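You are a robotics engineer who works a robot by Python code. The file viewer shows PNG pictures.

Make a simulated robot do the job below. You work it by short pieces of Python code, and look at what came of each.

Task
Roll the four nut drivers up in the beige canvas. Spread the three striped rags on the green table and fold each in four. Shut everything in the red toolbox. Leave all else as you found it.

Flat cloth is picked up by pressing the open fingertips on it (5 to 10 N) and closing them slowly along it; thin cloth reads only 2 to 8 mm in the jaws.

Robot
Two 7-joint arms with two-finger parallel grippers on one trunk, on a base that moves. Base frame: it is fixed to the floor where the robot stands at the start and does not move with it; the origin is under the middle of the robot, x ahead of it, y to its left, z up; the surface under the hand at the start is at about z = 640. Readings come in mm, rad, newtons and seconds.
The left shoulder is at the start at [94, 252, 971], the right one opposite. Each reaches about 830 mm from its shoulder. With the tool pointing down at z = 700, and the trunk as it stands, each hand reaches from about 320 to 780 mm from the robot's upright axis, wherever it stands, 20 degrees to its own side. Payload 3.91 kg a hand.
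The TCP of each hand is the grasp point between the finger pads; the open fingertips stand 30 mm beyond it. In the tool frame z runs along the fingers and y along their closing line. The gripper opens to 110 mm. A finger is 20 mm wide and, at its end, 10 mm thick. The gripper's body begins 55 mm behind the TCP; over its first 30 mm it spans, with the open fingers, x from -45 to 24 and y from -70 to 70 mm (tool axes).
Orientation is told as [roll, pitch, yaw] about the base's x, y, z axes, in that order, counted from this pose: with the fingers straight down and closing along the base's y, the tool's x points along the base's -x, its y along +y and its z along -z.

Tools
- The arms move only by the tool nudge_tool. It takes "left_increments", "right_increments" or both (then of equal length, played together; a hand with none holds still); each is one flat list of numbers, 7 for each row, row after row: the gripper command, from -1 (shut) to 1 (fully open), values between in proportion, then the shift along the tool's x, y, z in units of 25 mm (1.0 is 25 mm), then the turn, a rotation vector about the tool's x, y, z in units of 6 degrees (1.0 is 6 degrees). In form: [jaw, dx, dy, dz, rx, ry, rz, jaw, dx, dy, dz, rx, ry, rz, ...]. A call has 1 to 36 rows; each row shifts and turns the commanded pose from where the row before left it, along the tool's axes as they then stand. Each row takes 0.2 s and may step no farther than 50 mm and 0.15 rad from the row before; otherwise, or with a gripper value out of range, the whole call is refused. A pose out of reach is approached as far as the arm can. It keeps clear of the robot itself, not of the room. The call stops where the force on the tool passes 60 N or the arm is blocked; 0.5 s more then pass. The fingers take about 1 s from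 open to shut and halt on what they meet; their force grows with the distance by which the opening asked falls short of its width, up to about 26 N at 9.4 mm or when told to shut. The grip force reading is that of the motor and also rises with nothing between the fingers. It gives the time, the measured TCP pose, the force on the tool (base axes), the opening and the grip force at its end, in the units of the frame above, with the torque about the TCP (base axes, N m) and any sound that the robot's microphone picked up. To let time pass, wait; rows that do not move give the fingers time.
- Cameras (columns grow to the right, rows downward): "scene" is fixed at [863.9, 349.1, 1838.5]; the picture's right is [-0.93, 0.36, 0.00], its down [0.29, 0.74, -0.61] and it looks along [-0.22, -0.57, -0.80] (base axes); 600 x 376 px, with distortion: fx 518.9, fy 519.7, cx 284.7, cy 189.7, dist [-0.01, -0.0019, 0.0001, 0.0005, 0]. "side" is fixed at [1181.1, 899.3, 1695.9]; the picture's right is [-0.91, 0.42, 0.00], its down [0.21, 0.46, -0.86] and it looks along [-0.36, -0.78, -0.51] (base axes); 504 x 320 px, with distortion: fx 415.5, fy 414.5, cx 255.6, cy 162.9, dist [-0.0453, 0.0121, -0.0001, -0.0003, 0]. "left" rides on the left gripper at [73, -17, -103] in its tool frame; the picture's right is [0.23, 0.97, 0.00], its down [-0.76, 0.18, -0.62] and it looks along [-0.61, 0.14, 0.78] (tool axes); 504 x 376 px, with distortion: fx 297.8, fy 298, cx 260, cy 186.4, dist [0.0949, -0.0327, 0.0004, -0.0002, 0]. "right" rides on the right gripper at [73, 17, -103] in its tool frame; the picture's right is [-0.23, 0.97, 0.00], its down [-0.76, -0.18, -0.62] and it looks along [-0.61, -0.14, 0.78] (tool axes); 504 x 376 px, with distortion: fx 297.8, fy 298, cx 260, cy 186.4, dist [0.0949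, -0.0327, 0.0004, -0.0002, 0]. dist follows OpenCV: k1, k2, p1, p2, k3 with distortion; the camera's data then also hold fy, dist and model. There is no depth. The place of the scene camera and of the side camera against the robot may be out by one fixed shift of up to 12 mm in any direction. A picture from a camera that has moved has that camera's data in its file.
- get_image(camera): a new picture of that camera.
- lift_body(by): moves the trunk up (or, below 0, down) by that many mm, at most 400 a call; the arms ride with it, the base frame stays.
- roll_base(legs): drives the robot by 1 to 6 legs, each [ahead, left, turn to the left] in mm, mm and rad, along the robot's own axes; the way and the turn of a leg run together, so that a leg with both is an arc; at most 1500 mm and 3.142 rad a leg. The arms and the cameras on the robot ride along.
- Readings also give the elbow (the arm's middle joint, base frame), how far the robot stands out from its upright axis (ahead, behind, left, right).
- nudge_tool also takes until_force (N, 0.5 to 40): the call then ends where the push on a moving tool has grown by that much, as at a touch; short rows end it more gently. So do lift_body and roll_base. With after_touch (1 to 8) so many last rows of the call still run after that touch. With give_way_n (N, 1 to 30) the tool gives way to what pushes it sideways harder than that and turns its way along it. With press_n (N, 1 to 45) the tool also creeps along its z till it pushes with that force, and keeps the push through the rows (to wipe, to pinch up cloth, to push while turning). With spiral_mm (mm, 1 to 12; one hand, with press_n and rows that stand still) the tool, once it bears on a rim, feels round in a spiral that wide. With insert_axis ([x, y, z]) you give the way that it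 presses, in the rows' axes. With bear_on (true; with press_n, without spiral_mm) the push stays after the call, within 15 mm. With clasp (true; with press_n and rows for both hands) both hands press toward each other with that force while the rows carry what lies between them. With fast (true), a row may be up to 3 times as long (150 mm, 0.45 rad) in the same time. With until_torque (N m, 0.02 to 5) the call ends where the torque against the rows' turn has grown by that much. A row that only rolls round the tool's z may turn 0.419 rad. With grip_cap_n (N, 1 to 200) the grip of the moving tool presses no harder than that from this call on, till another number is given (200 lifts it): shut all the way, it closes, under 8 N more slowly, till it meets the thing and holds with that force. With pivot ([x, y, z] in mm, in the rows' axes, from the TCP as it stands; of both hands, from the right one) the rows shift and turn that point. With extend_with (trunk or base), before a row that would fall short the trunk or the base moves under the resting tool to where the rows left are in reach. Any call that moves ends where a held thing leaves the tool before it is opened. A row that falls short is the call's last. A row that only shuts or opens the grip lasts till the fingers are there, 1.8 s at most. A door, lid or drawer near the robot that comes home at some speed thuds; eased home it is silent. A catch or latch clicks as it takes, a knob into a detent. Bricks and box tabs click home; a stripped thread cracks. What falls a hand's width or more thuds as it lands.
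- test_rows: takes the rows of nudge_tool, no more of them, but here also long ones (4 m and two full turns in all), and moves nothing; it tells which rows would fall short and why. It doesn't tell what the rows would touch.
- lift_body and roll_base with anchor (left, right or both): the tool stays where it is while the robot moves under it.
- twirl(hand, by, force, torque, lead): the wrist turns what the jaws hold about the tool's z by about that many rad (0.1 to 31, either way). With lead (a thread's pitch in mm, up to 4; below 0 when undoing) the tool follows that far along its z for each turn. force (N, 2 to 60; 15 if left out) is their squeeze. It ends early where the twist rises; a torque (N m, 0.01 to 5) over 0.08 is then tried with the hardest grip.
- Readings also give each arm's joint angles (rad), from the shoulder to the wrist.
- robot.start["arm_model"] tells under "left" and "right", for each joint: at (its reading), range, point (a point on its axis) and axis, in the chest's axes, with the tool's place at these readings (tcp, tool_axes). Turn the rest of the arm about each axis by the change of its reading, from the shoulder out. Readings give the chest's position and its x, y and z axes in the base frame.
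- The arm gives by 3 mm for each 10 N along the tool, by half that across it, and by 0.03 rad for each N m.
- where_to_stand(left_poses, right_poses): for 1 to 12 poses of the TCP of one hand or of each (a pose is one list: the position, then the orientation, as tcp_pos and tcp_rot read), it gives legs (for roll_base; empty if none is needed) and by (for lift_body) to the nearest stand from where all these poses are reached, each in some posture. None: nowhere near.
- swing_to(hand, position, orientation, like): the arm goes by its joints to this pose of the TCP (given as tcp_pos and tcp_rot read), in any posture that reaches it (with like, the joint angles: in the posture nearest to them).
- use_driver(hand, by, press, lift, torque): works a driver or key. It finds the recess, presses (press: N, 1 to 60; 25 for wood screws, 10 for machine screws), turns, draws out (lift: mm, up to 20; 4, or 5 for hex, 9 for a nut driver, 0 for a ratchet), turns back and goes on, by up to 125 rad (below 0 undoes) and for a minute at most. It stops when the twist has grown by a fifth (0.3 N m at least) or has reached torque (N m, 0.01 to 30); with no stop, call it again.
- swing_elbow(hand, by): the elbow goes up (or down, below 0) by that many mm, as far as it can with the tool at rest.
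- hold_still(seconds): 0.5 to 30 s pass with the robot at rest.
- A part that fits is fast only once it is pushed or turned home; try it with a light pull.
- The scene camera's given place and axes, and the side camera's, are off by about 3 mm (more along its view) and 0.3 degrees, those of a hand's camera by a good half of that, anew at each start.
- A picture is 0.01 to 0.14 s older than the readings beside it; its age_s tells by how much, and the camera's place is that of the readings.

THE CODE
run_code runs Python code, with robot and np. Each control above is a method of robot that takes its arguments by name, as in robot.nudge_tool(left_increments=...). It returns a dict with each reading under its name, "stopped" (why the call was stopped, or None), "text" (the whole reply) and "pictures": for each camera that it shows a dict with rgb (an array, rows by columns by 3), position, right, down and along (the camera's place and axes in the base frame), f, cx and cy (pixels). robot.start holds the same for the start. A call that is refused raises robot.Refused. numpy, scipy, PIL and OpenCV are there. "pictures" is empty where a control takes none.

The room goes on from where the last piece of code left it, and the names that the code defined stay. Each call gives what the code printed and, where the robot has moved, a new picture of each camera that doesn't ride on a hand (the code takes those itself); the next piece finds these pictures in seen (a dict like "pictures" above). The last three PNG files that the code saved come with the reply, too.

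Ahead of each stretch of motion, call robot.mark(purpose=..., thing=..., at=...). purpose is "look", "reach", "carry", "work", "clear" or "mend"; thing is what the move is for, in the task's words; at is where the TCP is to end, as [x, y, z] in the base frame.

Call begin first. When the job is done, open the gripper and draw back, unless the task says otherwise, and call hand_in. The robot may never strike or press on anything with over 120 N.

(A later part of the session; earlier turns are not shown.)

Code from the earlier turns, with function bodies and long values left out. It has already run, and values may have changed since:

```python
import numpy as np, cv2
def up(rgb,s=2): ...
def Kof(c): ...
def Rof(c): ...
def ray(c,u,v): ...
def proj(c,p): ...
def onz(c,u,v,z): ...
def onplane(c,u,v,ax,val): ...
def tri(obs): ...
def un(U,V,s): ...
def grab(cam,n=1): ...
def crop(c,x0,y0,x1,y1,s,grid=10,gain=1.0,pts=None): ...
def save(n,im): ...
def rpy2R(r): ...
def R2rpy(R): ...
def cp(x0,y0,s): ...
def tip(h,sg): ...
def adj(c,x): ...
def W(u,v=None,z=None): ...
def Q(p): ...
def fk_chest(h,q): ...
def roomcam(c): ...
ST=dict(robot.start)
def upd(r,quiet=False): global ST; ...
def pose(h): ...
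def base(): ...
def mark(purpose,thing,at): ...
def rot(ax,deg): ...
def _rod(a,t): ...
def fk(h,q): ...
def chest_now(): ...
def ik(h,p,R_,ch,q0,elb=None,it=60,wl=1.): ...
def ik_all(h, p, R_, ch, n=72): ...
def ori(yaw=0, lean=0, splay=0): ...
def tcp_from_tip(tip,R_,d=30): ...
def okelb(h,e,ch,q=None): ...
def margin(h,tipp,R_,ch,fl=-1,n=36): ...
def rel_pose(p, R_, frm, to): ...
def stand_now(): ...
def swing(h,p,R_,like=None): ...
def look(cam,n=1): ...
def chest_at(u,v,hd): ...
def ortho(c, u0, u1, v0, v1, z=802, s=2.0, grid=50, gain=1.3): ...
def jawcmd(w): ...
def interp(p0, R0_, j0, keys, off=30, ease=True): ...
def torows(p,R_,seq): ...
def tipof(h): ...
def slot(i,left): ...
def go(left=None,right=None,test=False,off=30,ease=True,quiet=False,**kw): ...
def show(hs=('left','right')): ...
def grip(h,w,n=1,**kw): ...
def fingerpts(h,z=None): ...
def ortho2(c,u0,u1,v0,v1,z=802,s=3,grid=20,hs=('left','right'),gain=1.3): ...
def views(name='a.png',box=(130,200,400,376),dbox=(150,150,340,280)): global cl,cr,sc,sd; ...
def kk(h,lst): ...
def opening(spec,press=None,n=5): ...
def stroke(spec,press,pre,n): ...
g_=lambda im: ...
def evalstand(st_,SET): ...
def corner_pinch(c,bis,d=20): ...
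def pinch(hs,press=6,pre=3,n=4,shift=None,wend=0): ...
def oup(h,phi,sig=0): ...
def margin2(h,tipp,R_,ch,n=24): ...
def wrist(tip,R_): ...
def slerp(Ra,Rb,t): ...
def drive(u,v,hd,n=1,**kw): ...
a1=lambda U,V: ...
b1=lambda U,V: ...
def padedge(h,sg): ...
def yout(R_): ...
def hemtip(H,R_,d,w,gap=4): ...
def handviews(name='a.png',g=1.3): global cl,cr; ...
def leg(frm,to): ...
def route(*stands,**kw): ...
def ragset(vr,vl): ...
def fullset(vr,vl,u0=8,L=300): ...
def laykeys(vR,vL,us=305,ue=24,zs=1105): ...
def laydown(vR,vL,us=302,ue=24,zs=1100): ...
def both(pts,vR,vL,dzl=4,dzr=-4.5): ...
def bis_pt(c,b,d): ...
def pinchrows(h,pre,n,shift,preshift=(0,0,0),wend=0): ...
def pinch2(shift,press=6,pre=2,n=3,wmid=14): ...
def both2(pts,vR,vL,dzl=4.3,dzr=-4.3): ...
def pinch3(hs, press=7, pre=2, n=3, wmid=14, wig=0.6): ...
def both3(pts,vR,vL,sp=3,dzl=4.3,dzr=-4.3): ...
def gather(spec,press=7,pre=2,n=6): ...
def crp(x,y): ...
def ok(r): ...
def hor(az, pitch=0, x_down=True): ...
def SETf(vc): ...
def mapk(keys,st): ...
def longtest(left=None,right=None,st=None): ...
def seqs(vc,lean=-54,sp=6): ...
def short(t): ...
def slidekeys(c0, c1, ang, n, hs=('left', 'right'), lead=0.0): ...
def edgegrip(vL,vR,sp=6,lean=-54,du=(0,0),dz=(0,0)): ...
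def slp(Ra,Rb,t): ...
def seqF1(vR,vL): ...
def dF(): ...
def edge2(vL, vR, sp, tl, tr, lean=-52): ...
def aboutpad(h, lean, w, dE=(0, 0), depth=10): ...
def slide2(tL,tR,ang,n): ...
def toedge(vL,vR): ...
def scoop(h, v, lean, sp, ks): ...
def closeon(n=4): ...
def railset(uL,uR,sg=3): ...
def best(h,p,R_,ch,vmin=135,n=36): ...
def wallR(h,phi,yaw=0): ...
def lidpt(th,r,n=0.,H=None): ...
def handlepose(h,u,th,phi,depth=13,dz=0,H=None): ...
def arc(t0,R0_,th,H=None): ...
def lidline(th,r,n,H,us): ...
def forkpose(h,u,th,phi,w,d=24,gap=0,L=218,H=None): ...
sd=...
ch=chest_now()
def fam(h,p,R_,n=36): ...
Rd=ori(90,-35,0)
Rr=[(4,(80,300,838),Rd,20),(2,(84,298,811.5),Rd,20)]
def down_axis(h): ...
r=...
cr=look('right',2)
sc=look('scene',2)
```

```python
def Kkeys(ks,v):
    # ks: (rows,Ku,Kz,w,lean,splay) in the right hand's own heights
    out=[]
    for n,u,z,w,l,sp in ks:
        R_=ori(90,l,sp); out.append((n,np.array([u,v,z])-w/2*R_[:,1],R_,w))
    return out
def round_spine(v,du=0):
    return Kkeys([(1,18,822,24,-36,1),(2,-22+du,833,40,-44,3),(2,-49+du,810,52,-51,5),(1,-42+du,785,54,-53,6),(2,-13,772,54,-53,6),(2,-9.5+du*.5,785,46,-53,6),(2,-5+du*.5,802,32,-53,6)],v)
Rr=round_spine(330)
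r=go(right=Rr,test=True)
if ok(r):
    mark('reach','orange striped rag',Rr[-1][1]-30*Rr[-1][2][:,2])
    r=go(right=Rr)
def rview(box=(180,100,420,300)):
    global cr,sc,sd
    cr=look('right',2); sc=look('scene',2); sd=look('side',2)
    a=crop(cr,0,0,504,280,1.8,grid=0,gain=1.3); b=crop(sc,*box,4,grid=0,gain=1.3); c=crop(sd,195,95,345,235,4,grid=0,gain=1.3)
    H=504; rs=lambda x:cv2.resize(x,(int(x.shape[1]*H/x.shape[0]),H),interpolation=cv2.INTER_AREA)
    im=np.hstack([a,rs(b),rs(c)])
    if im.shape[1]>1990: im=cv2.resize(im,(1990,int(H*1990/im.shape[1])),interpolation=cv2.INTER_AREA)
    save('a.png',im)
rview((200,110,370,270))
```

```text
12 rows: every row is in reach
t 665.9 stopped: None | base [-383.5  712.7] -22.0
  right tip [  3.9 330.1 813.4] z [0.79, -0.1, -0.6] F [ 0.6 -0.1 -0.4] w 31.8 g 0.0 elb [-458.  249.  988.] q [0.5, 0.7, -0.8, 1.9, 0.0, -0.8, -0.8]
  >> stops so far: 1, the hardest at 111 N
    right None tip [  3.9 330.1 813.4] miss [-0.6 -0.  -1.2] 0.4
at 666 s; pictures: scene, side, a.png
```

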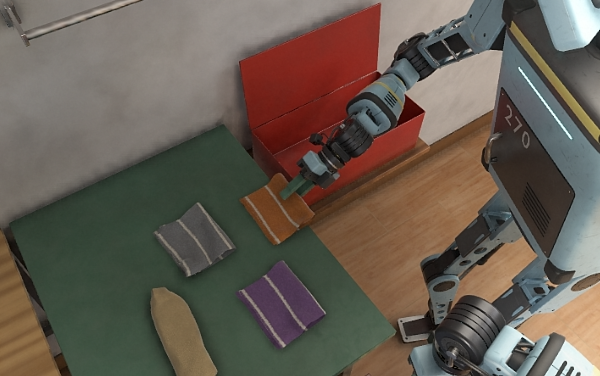

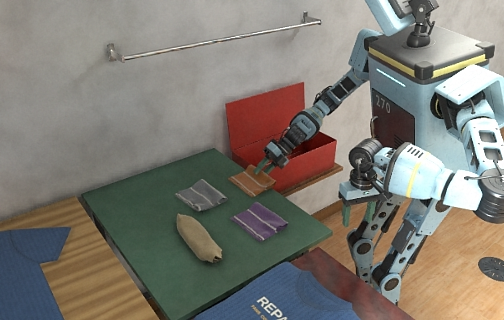

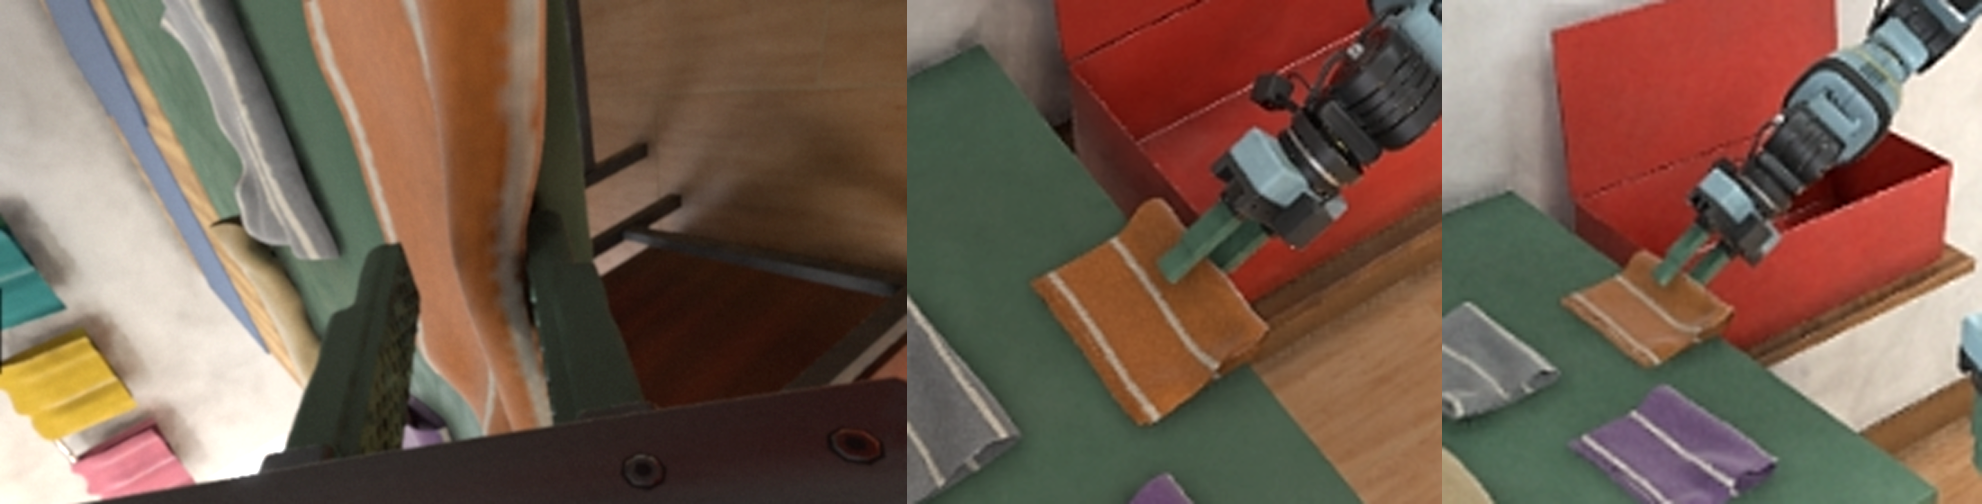

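```python
def closeR(n=4,wend=5):
    R_=pose('right')[1]
    return go(right=[(n,tipof('right')+(ST['right_grip_width']-wend)/2*R_[:,1],None,0)],ease=False)
r=closeR()
rview((200,110,370,270))
```

```text
t 667.2 stopped: None | base [-383.5  712.7] -22.0
  right tip [ -4.1 330.1 802.8] z [0.79, -0.1, -0.6] F [ 0.9 -0.4 -0.4] w 9.0 g 26.0 elb [-466.  252.  986.] q [0.4, 0.7, -0.8, 1.9, 0.0, -0.7, -0.8]
  >> stops so far: 1, the hardest at 111 N
    right None tip [ -4.1 330.1 802.8] miss [ 0.1 -0.   0.1] 0.1
at 667 s; pictures: scene, side, a.png
```

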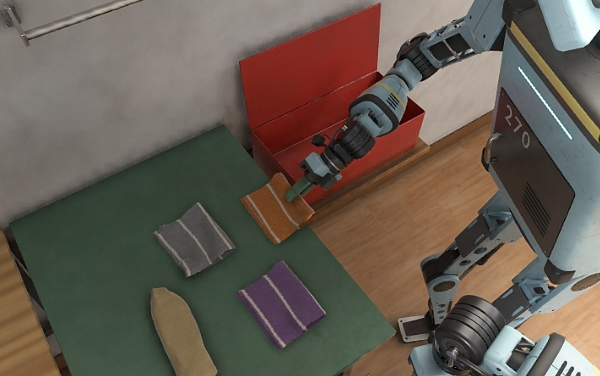

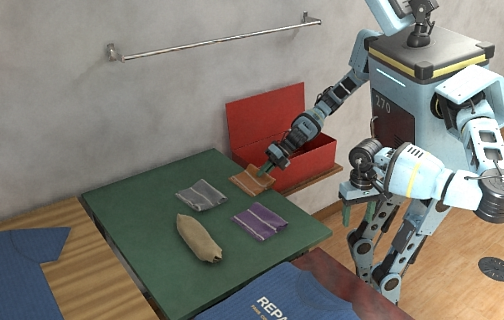

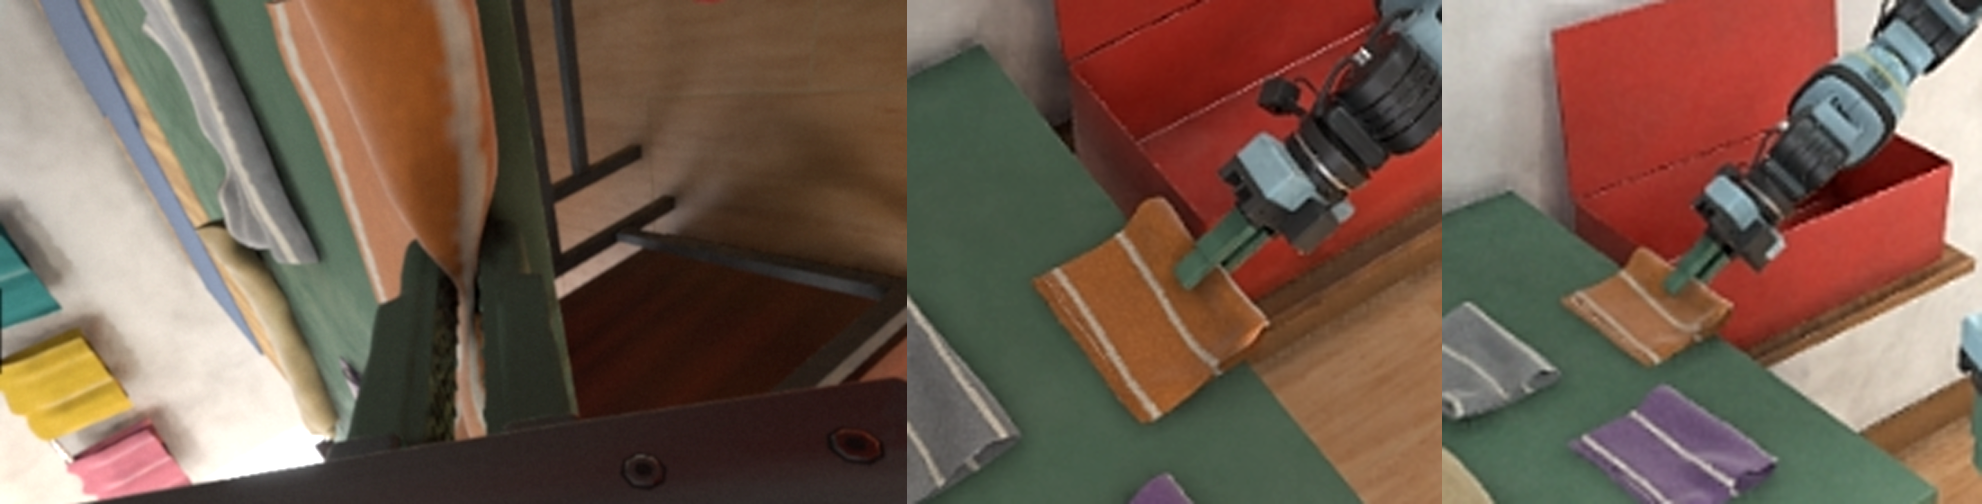

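```python
Rg=ori(90,-53,6)
Rr=[(2,(-3,330,835),Rg,None),(3,(-10,326,893),Rg,None),(2,(-36,298,919),Rg,None),(3,(-105,215,922),Rg,None),(3,(-135,172,905),Rg,None)]
r=go(right=Rr,test=True)
if ok(r):
    mark('carry','orange striped rag',np.array(Rr[-1][1])-30*Rg[:,2])
    r=go(right=Rr)
    rview((220,40,430,230))
    pts=[(u,v,z) for u in range(-300,-50,50) for v in(62,277) for z in(645,786)]+[(-56,v,z) for v in range(62,280,43) for z in(645,786)]
    save('b.png',crop(cr,0,0,504,280,3,grid=20,gain=1.3,pts=pts))
```

```text
13 rows: every row is in reach
t 670.2 stopped: None | base [-383.5  712.7] -22.0
  right tip [-134.9  171.7  905. ] z [0.79, -0.1, -0.6] F [ 0.6 -0.4 -0.5] w 4.6 g 16.4 elb [-563.  154. 1208.] q [-0.0, 1.5, -0.4, 2.1, -0.0, -0.3, -0.2]
  >> stops so far: 1, the hardest at 111 N
    right None tip [-134.9  171.7  905. ] miss [ 0.2 -0.3  0. ] 0.0
at 671 s; pictures: scene, side, a.png, b.png
```

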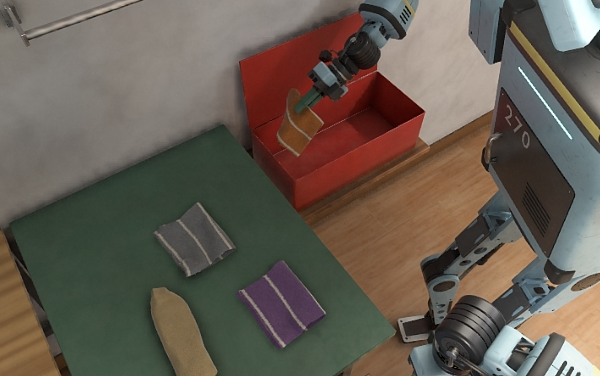

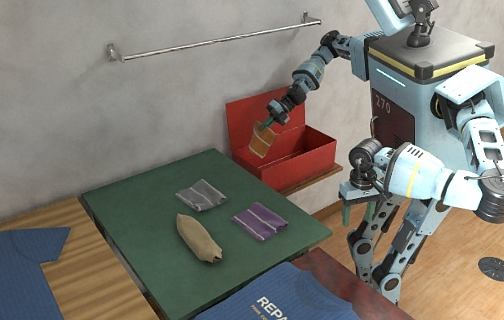

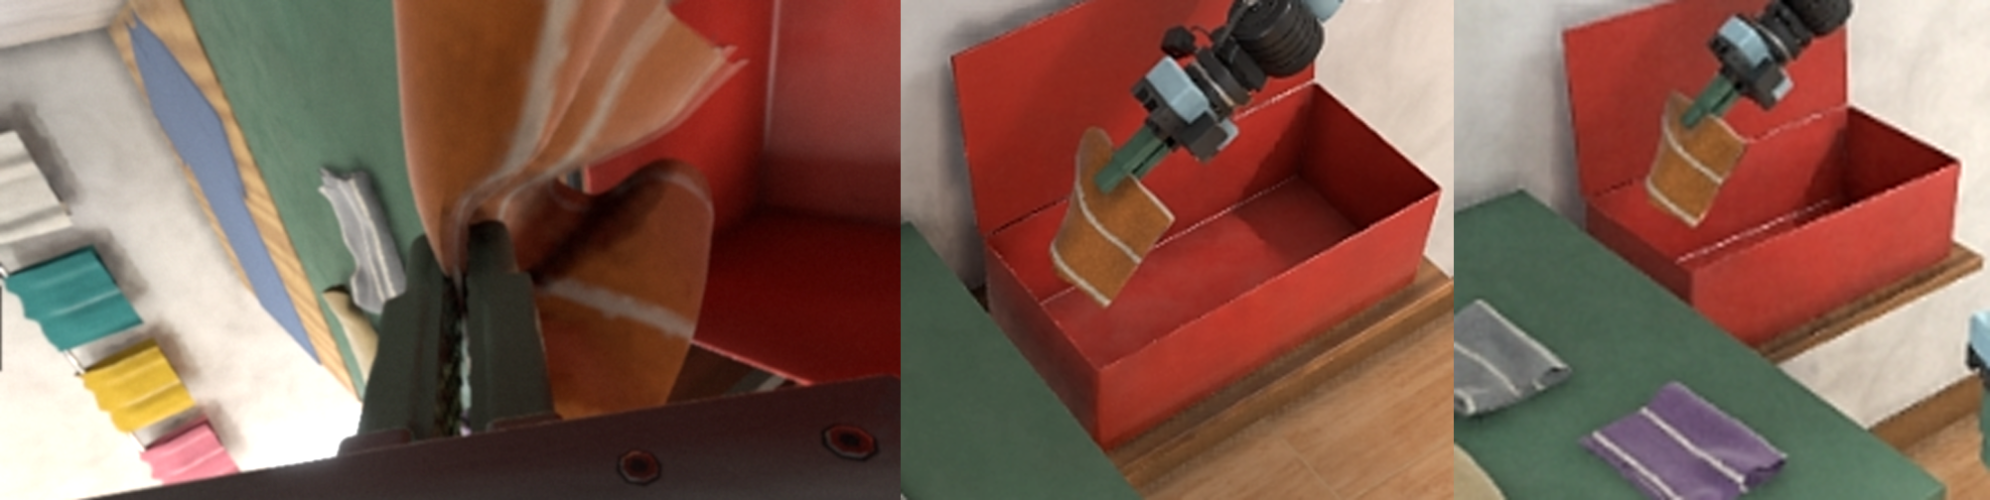

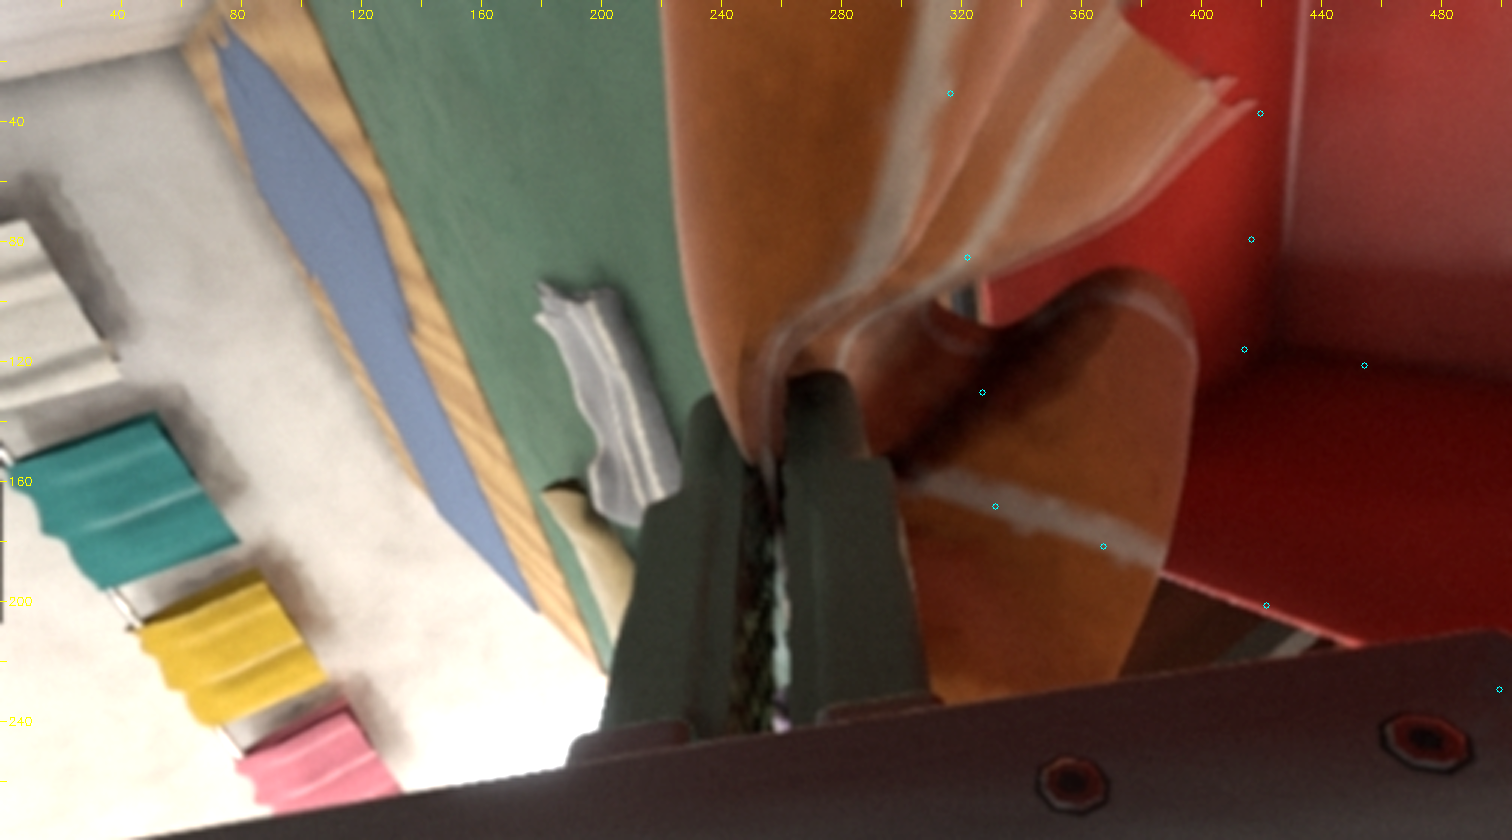

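```python
sc,sd,cr=look('scene',6),look('side',6),look('right',3)
a=crop(sc,262,78,342,168,10,grid=10,gain=1.5); b=crop(sd,236,108,296,168,15,grid=10,gain=1.6)
save('a.png',np.hstack([a,b]))
save('b.png',crop(cr,150,0,504,280,3.5,grid=20,gain=1.7))
```

```text
at 671 s; pictures: a.png, b.png
```

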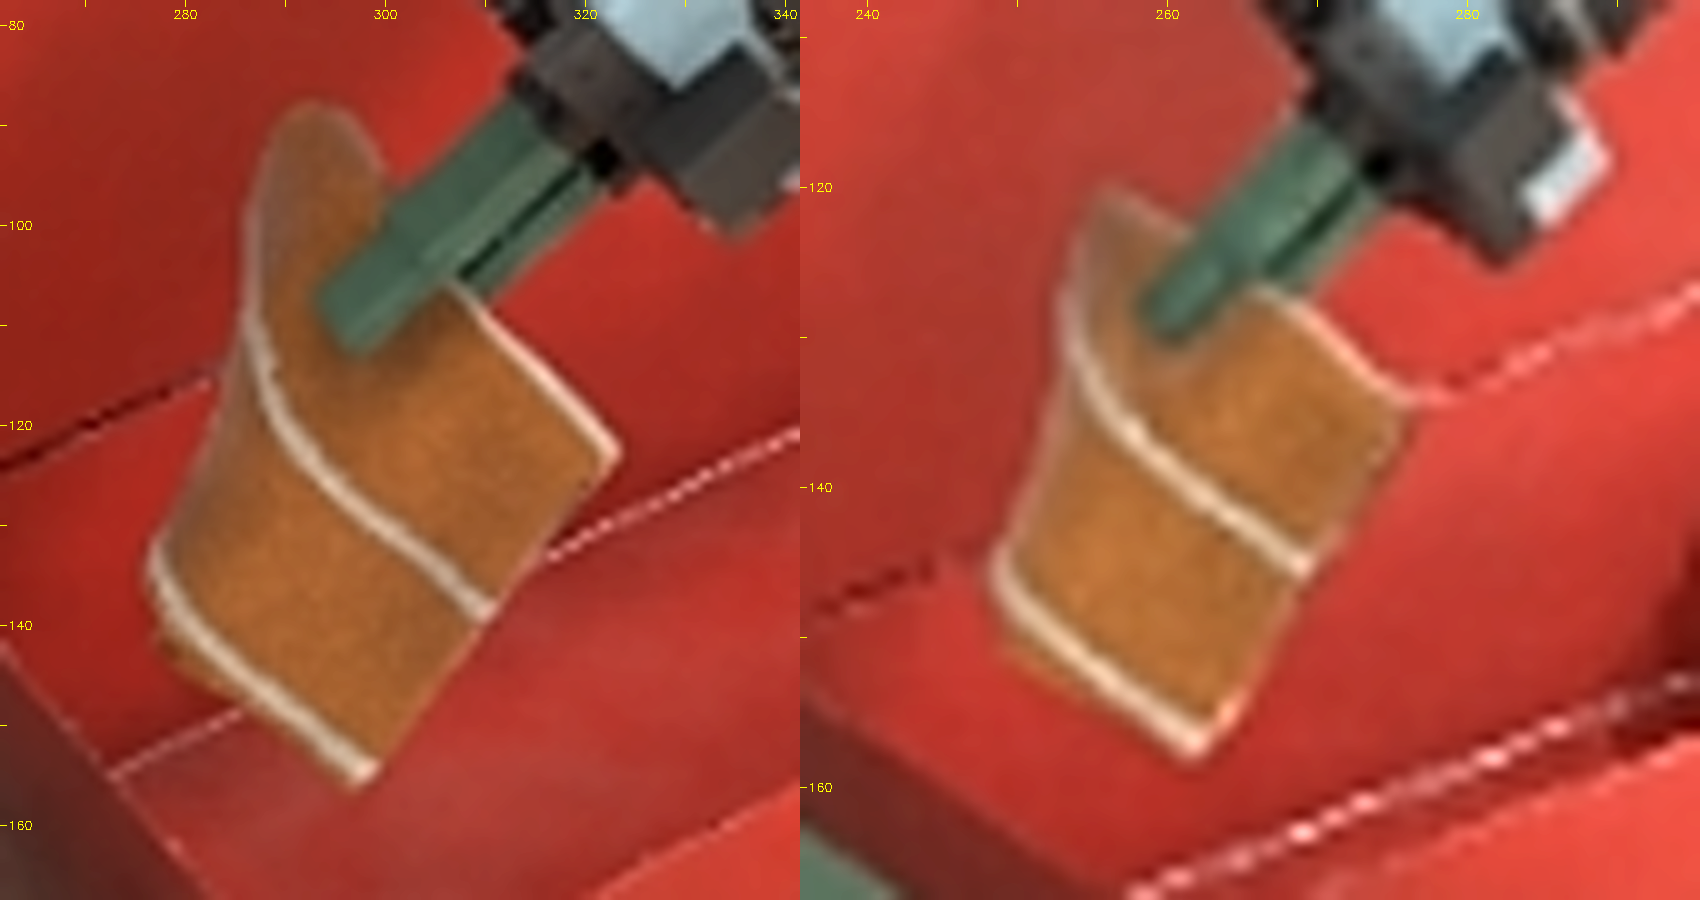

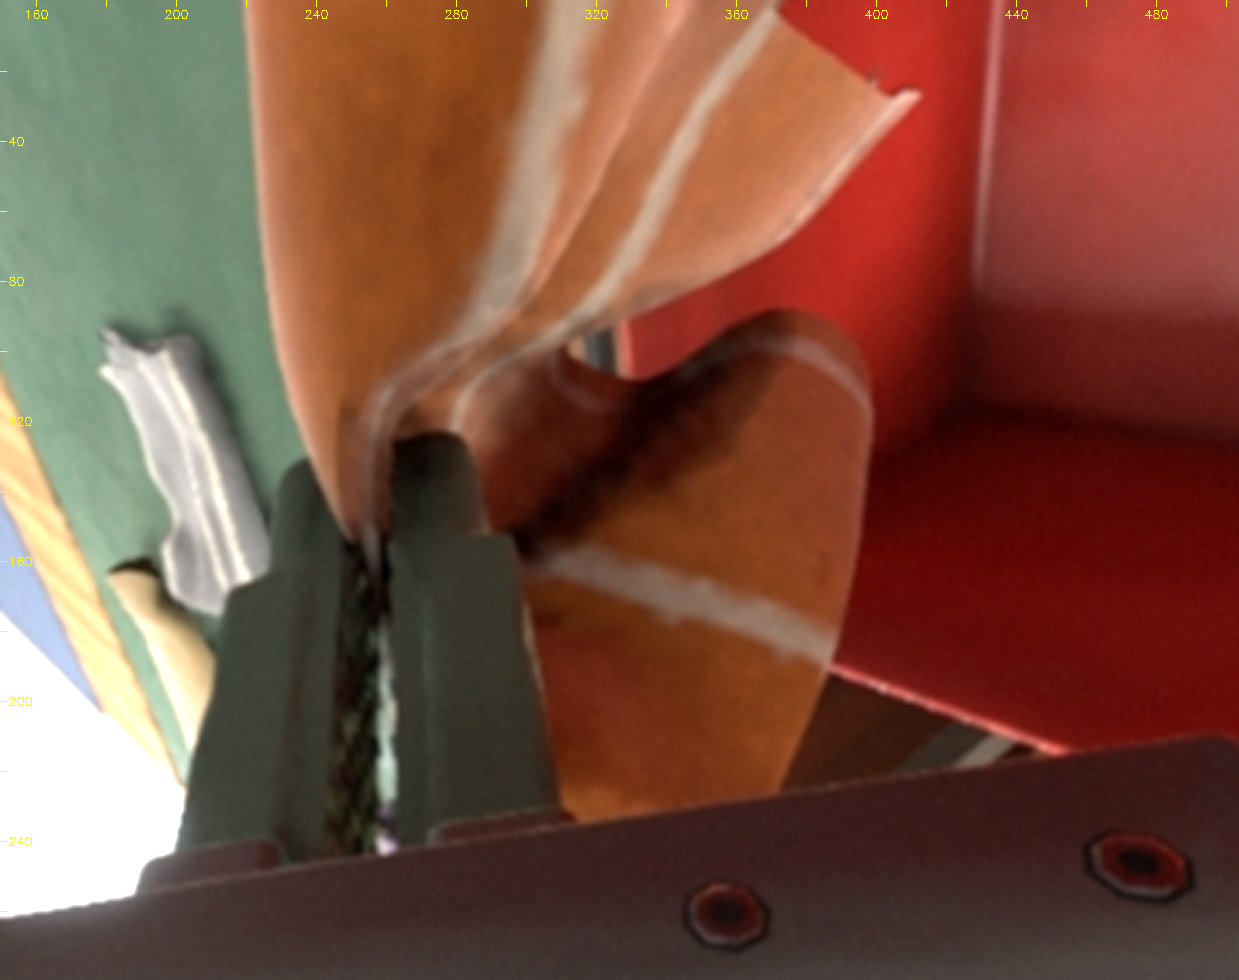

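```python
print('tip',tri([(sc,296,110),(sd,259.3,129.5)]),tipof('right'))
print('+v spine end',tri([(sc,323.5,122.5),(sd,276,135)]))
print('+v mid',tri([(sc,310.5,138.5),(sd,269,145.3)]))
print('+v free corner',tri([(sc,298,155.5),(sd,261.8,157.3)]),tri([(sc,298,155.5),(sd,261.8,157.3),(cr,372,90)]))
print('nose',tri([(sc,277,134),(sd,249,145.5)]))
print('-v spine',tri([(sc,293,88),(sd,256,120.5)]))
o,d=ray(cr,410,27)
for s in(150,170,190,210,230): print(s,(o+s*d).round())
for px in((372,90),(398,120),(388,186)):
    o,d=ray(cr,*px); print(px,[(o+s*d).round().tolist() for s in(170,200,230)])
# floor corners of the box
print([onz(sc,272.5,155,z).round(0) for z in(650,655,660)])
for px in((434,0),(428,119)): print([onz(cr,*px,z).round(0) for z in(640,645,650,655)])
```

```text
tip (array([-129.9,  168.1,  917.8]), [0.7, 0.7]) [-134.9  171.7  905. ]
+v spine end (array([-168.7,  233.1,  905.9]), [1.1, 1.1])
+v mid (array([-131.8,  232.1,  868.4]), [0.5, 0.5])
+v free corner (array([-97.7, 227. , 819.7]), [0.4, 0.4]) (array([-116.2,  196.4,  791.9]), [9.3, 7.6, 8.4])
nose (array([-77. , 162.4, 855.7]), [1.0, 1.0])
-v spine (array([-164.3,  102.4,  925.6]), [1.7, 1.7])
150 [-176.  138.  852.]
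170 [-166.  142.  835.]
190 [-155.  145.  818.]
210 [-145.  149.  802.]
230 [-134.  152.  785.]
(372, 90) [[-156.0, 166.0, 849.0], [-139.0, 175.0, 826.0], [-121.0, 184.0, 804.0]]
(398, 120) [[-169.0, 180.0, 847.0], [-154.0, 192.0, 824.0], [-139.0, 204.0, 801.0]]
(388, 186) [[-175.0, 209.0, 862.0], [-161.0, 226.0, 842.0], [-146.0, 243.0, 822.0]]
[array([-121.,   63.,  650.]), array([-119.,   66.,  655.]), array([-117.,   70.,  660.])]
[array([-65., 160., 640.]), array([-67., 160., 645.]), array([-70., 159., 650.]), array([-73., 158., 655.])]
[array([-69., 281., 640.]), array([-72., 279., 645.]), array([-75., 276., 650.]), array([-77., 274., 655.])]
at 671 s; pictures: none, as the robot has not moved
```

```python
Rr=[(4,(-122,172,862),ori(90,-32,6),None),(4,(-100,172,812),ori(90,-10,6),None)]
r=go(right=Rr,test=True)
if ok(r):
    mark('carry','orange striped rag',(-105,175,841))
    r=go(right=Rr)
    rview((220,40,430,230))
    save('b.png',np.hstack([crop(sc,250,95,340,195,9,grid=10,gain=1.6),crop(sd,228,120,298,195,12,grid=10,gain=1.6)]))
```

```text
8 rows: every row is in reach
t 673.3 stopped: None | base [-383.5  712.7] -22.0
  right tip [-99.9 172.1 812. ] z [0.18, -0.1, -0.98] F [ 0.8 -1.2 -0.9] w 4.2 g 25.8 elb [-444.  181. 1071.] q [0.7, 1.0, -0.8, 1.7, 0.9, -1.3, -1.4]
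  >> stops so far: 1, the hardest at 111 N
    right None tip [-99.9 172.1 812. ] miss [0.  0.1 0. ] 0.3
at 675 s; pictures: scene, side, a.png, b.png
```

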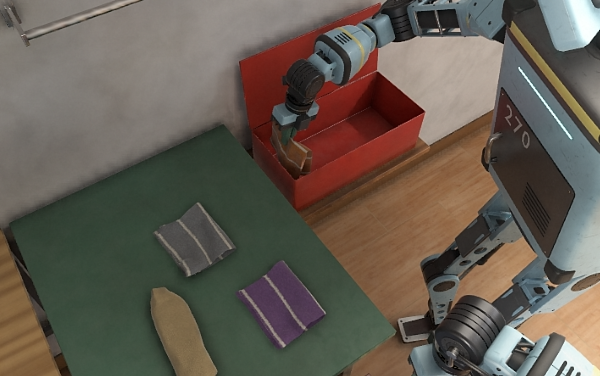

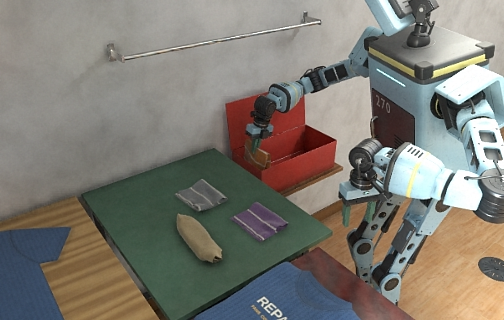

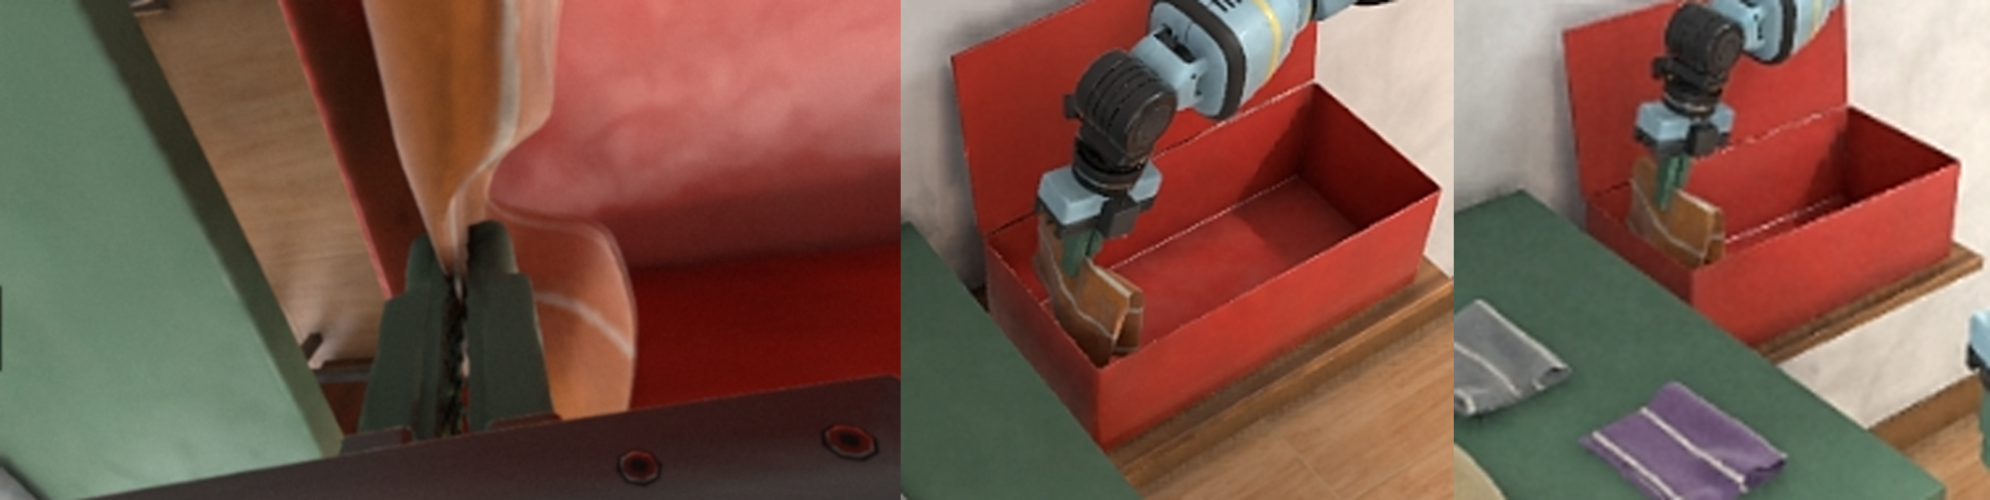

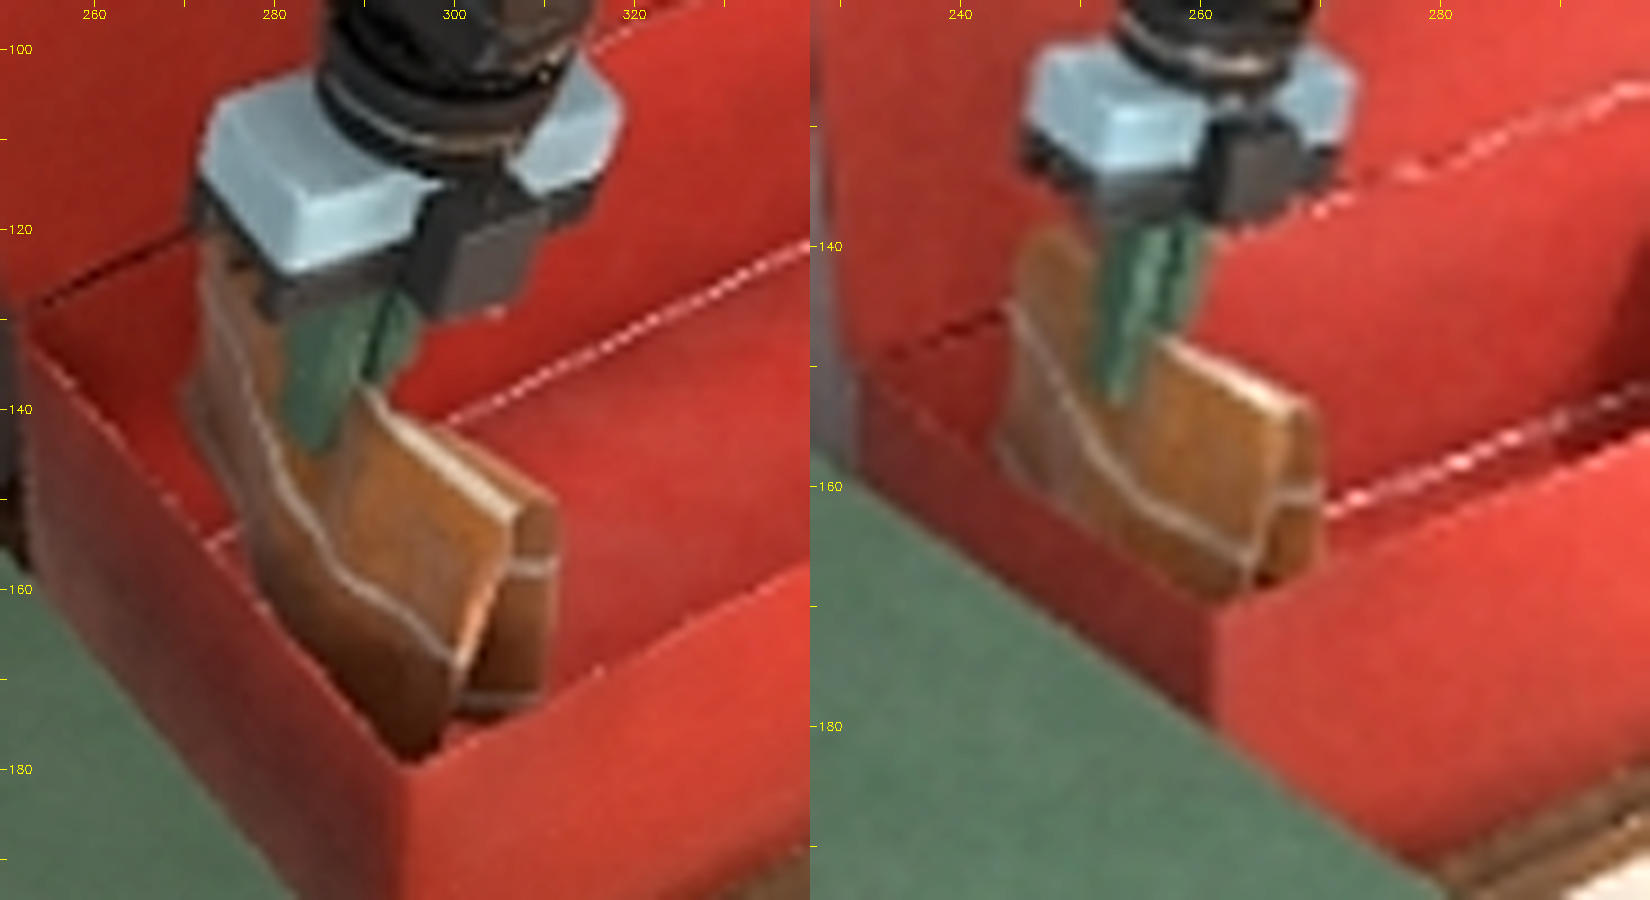

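```python
cr=look('right',3)
save('b.png',crop(cr,150,0,504,280,3.5,grid=20,gain=1.4))
print('wing mid',tri([(sc,311,157.5),(sd,270,160.7)]),tri([(sc,311,157.5),(sd,270,160.7),(cr,353,198)]))
print('wing low',tri([(sc,310,172),(cr,342,133)]))
print('upper mid',tri([(sc,301,168.5),(sd,264.5,166.2)]))
print('spine end',tri([(sc,308,150),(sd,268,153)]))
print('tip',tri([(sc,283.5,144),(sd,253,153)]),tipof('right'))
```

```text
wing mid (array([-137.3,  232.8,  791.6]), [0.4, 0.4]) (array([-140.3,  230.1,  788.5]), [1.5, 0.5, 1.4])
wing low (array([-140.8,  221.1,  714.9]), [3.8, 3.8])
upper mid (array([-97.2, 244.6, 784.4]), [0.7, 0.7])
spine end (array([-120.4,  239.5,  838.4]), [0.1, 0.1])
tip (array([-89.8, 173.4, 819.5]), [1.1, 1.1]) [-99.9 172.1 812. ]
at 675 s; pictures: b.png
```

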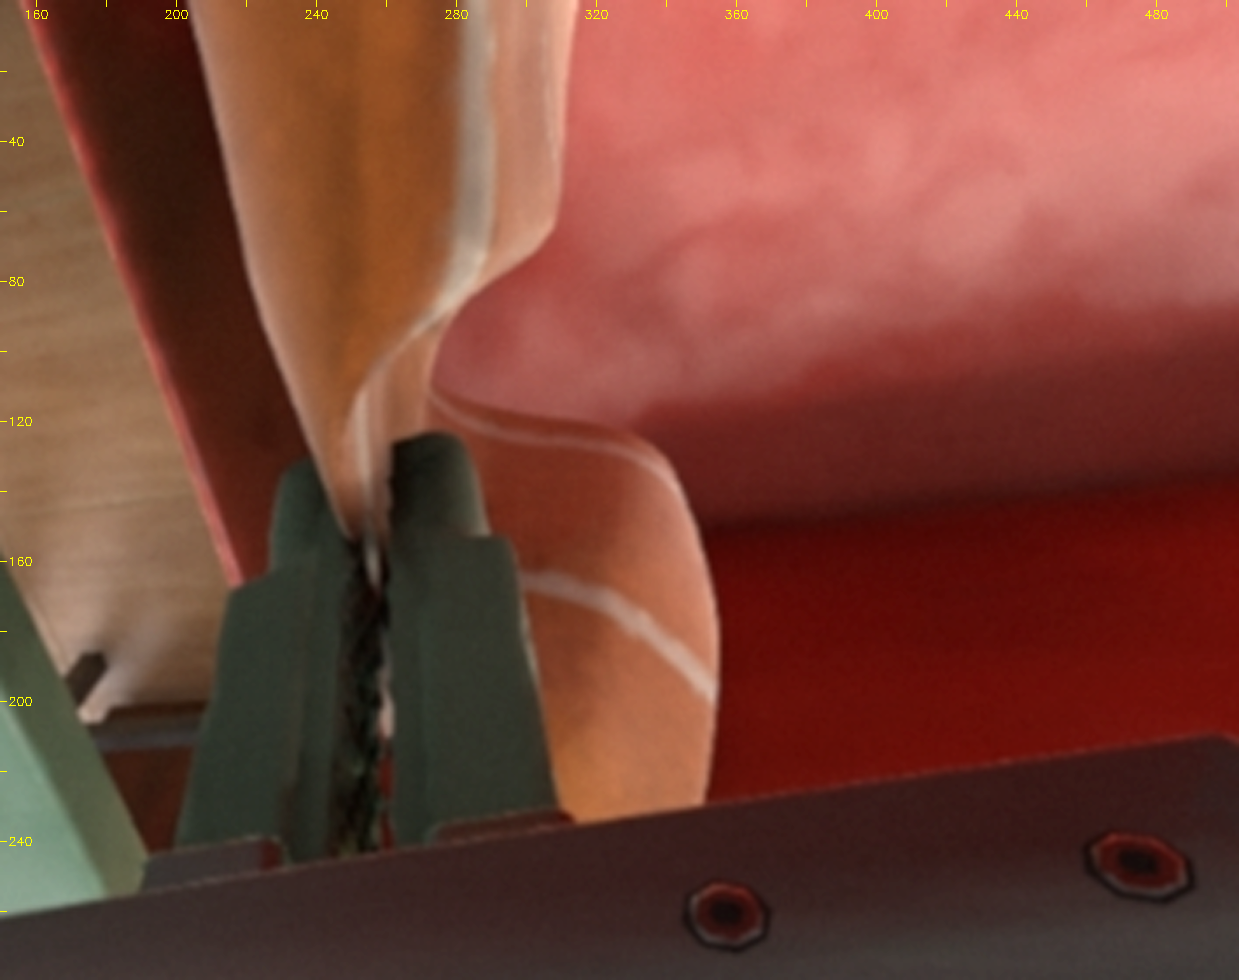

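```python
Rr=[(2,(-104,178,772),ori(90,-10,6),None),(2,(-126,180,743),ori(90,-12,6),None),(3,(-180,176,720),ori(90,-17,6),None),(3,(-240,171,706),ori(90,-23,6),None),(3,(-292,168,698),ori(90,-28,6),None)]
r=go(right=Rr,test=True)
if ok(r):
    mark('carry','orange striped rag',(-306,171,724))
    r=go(right=Rr)
    rview((220,40,430,230))
    save('b.png',np.hstack([crop(sc,270,85,390,195,8,grid=10,gain=1.6),np.pad(crop(cr,100,0,440,280,3,grid=0,gain=1.3),((0,40),(0,0),(0,0)))]))
```

```text
13 rows: every row is in reach
t 677.8 stopped: None | base [-383.5  712.7] -22.0
  right tip [-292.3  168.7  698.7] z [0.46, -0.11, -0.88] F [ 1.1 -0.8 -0.8] w 4.2 g 26.1 elb [-590.  183. 1131.] q [-0.1, 1.3, -0.6, 1.8, 0.3, -0.3, -0.9]
  >> stops so far: 1, the hardest at 111 N
    right None tip [-292.3  168.7  698.7] miss [-0.1  0.8  0.8] 0.4
at 678 s; pictures: scene, side, a.png, b.png
```

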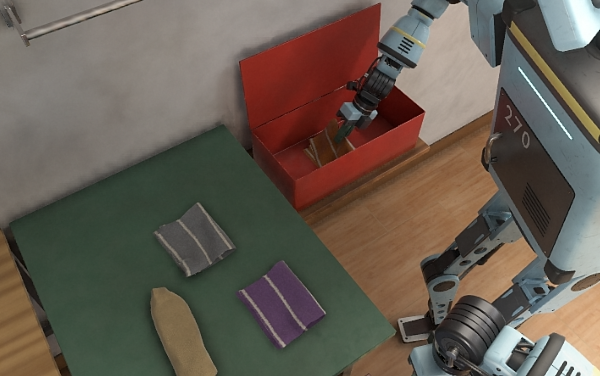

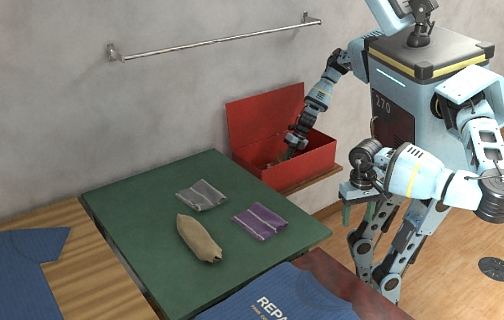

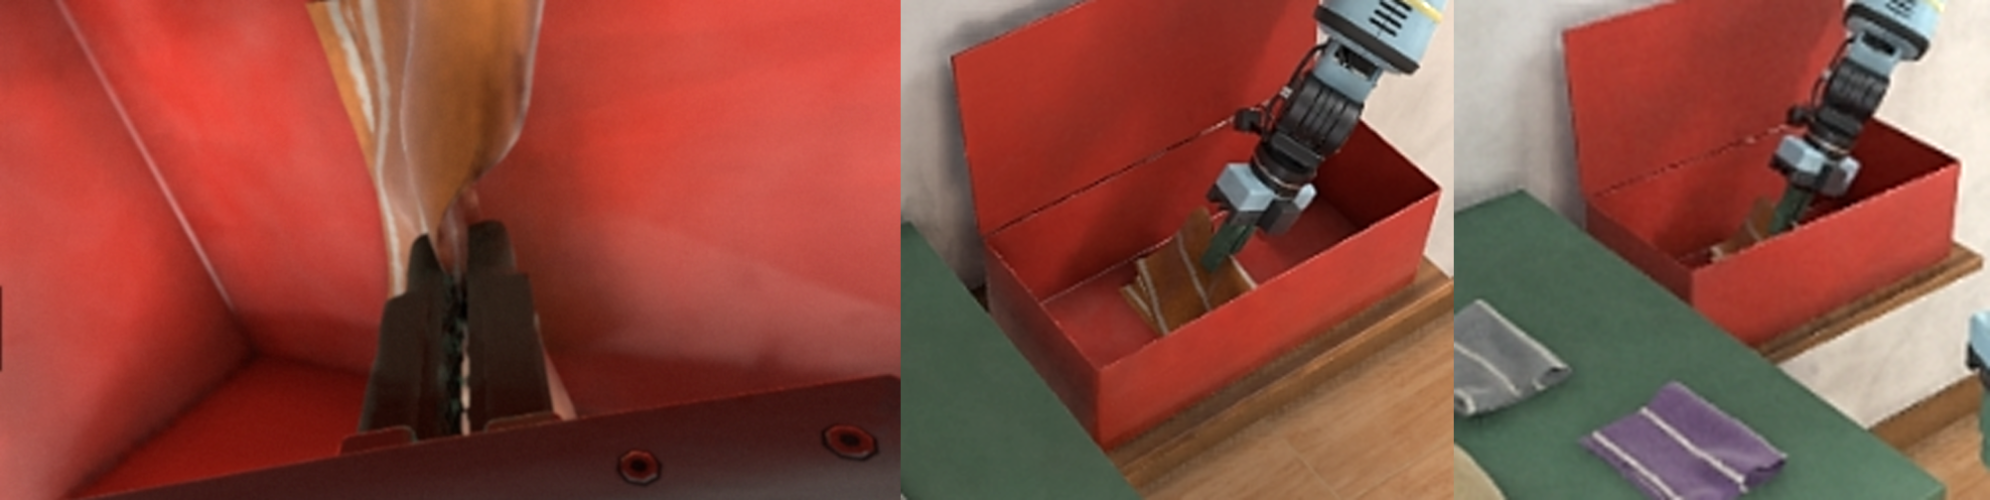

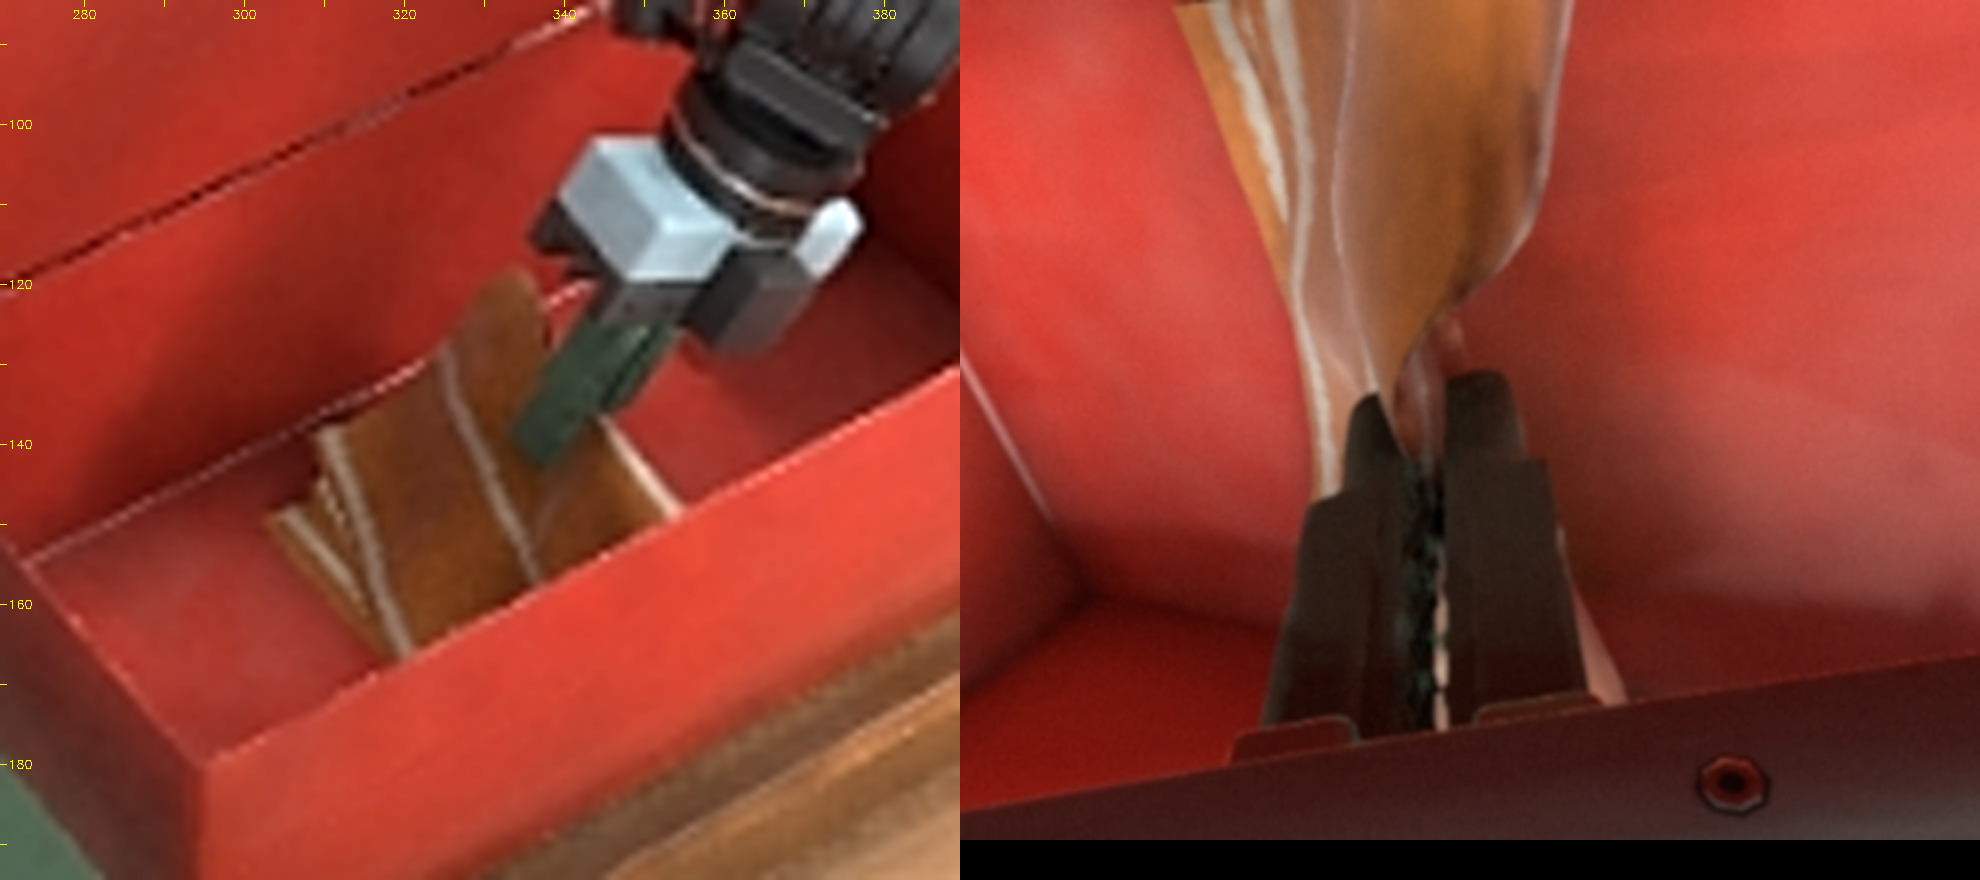

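```python
Rr=[(2,(-326,168,678),ori(90,-32,6),None),(2,(-343,168,665),ori(90,-35,6),0),(3,(-357,168,672),ori(90,-33,6),30),(3,(-360,169,725),ori(90,-27,6),30)]
r=go(right=Rr,test=True)
if ok(r):
    mark('carry','orange striped rag',(-360,171,690))
    r=go(right=Rr,until_force=None) if False else go(right=Rr)
    rview((220,40,430,230))
    save('b.png',np.hstack([crop(sc,290,85,410,195,8,grid=10,gain=1.6),np.pad(crop(cr,100,0,440,280,3,grid=0,gain=1.3),((0,40),(0,0),(0,0)))]))
```

```text
10 rows: every row is in reach
t 680.4 stopped: None | base [-383.5  712.7] -22.0
  right tip [-359.4  168.6  724.9] z [0.46, -0.11, -0.88] F [ 0.7 -0.9 -0.8] w 29.8 g 0.1 elb [-628.  189. 1178.] q [-0.9, 1.3, 0.0, 1.9, 0.1, -0.3, -0.6]
  >> stops so far: 1, the hardest at 111 N
    right None tip [-359.4  168.6  724.9] miss [ 0.5 -0.3 -0.2] 0.6
at 680 s; pictures: scene, side, a.png, b.png
```

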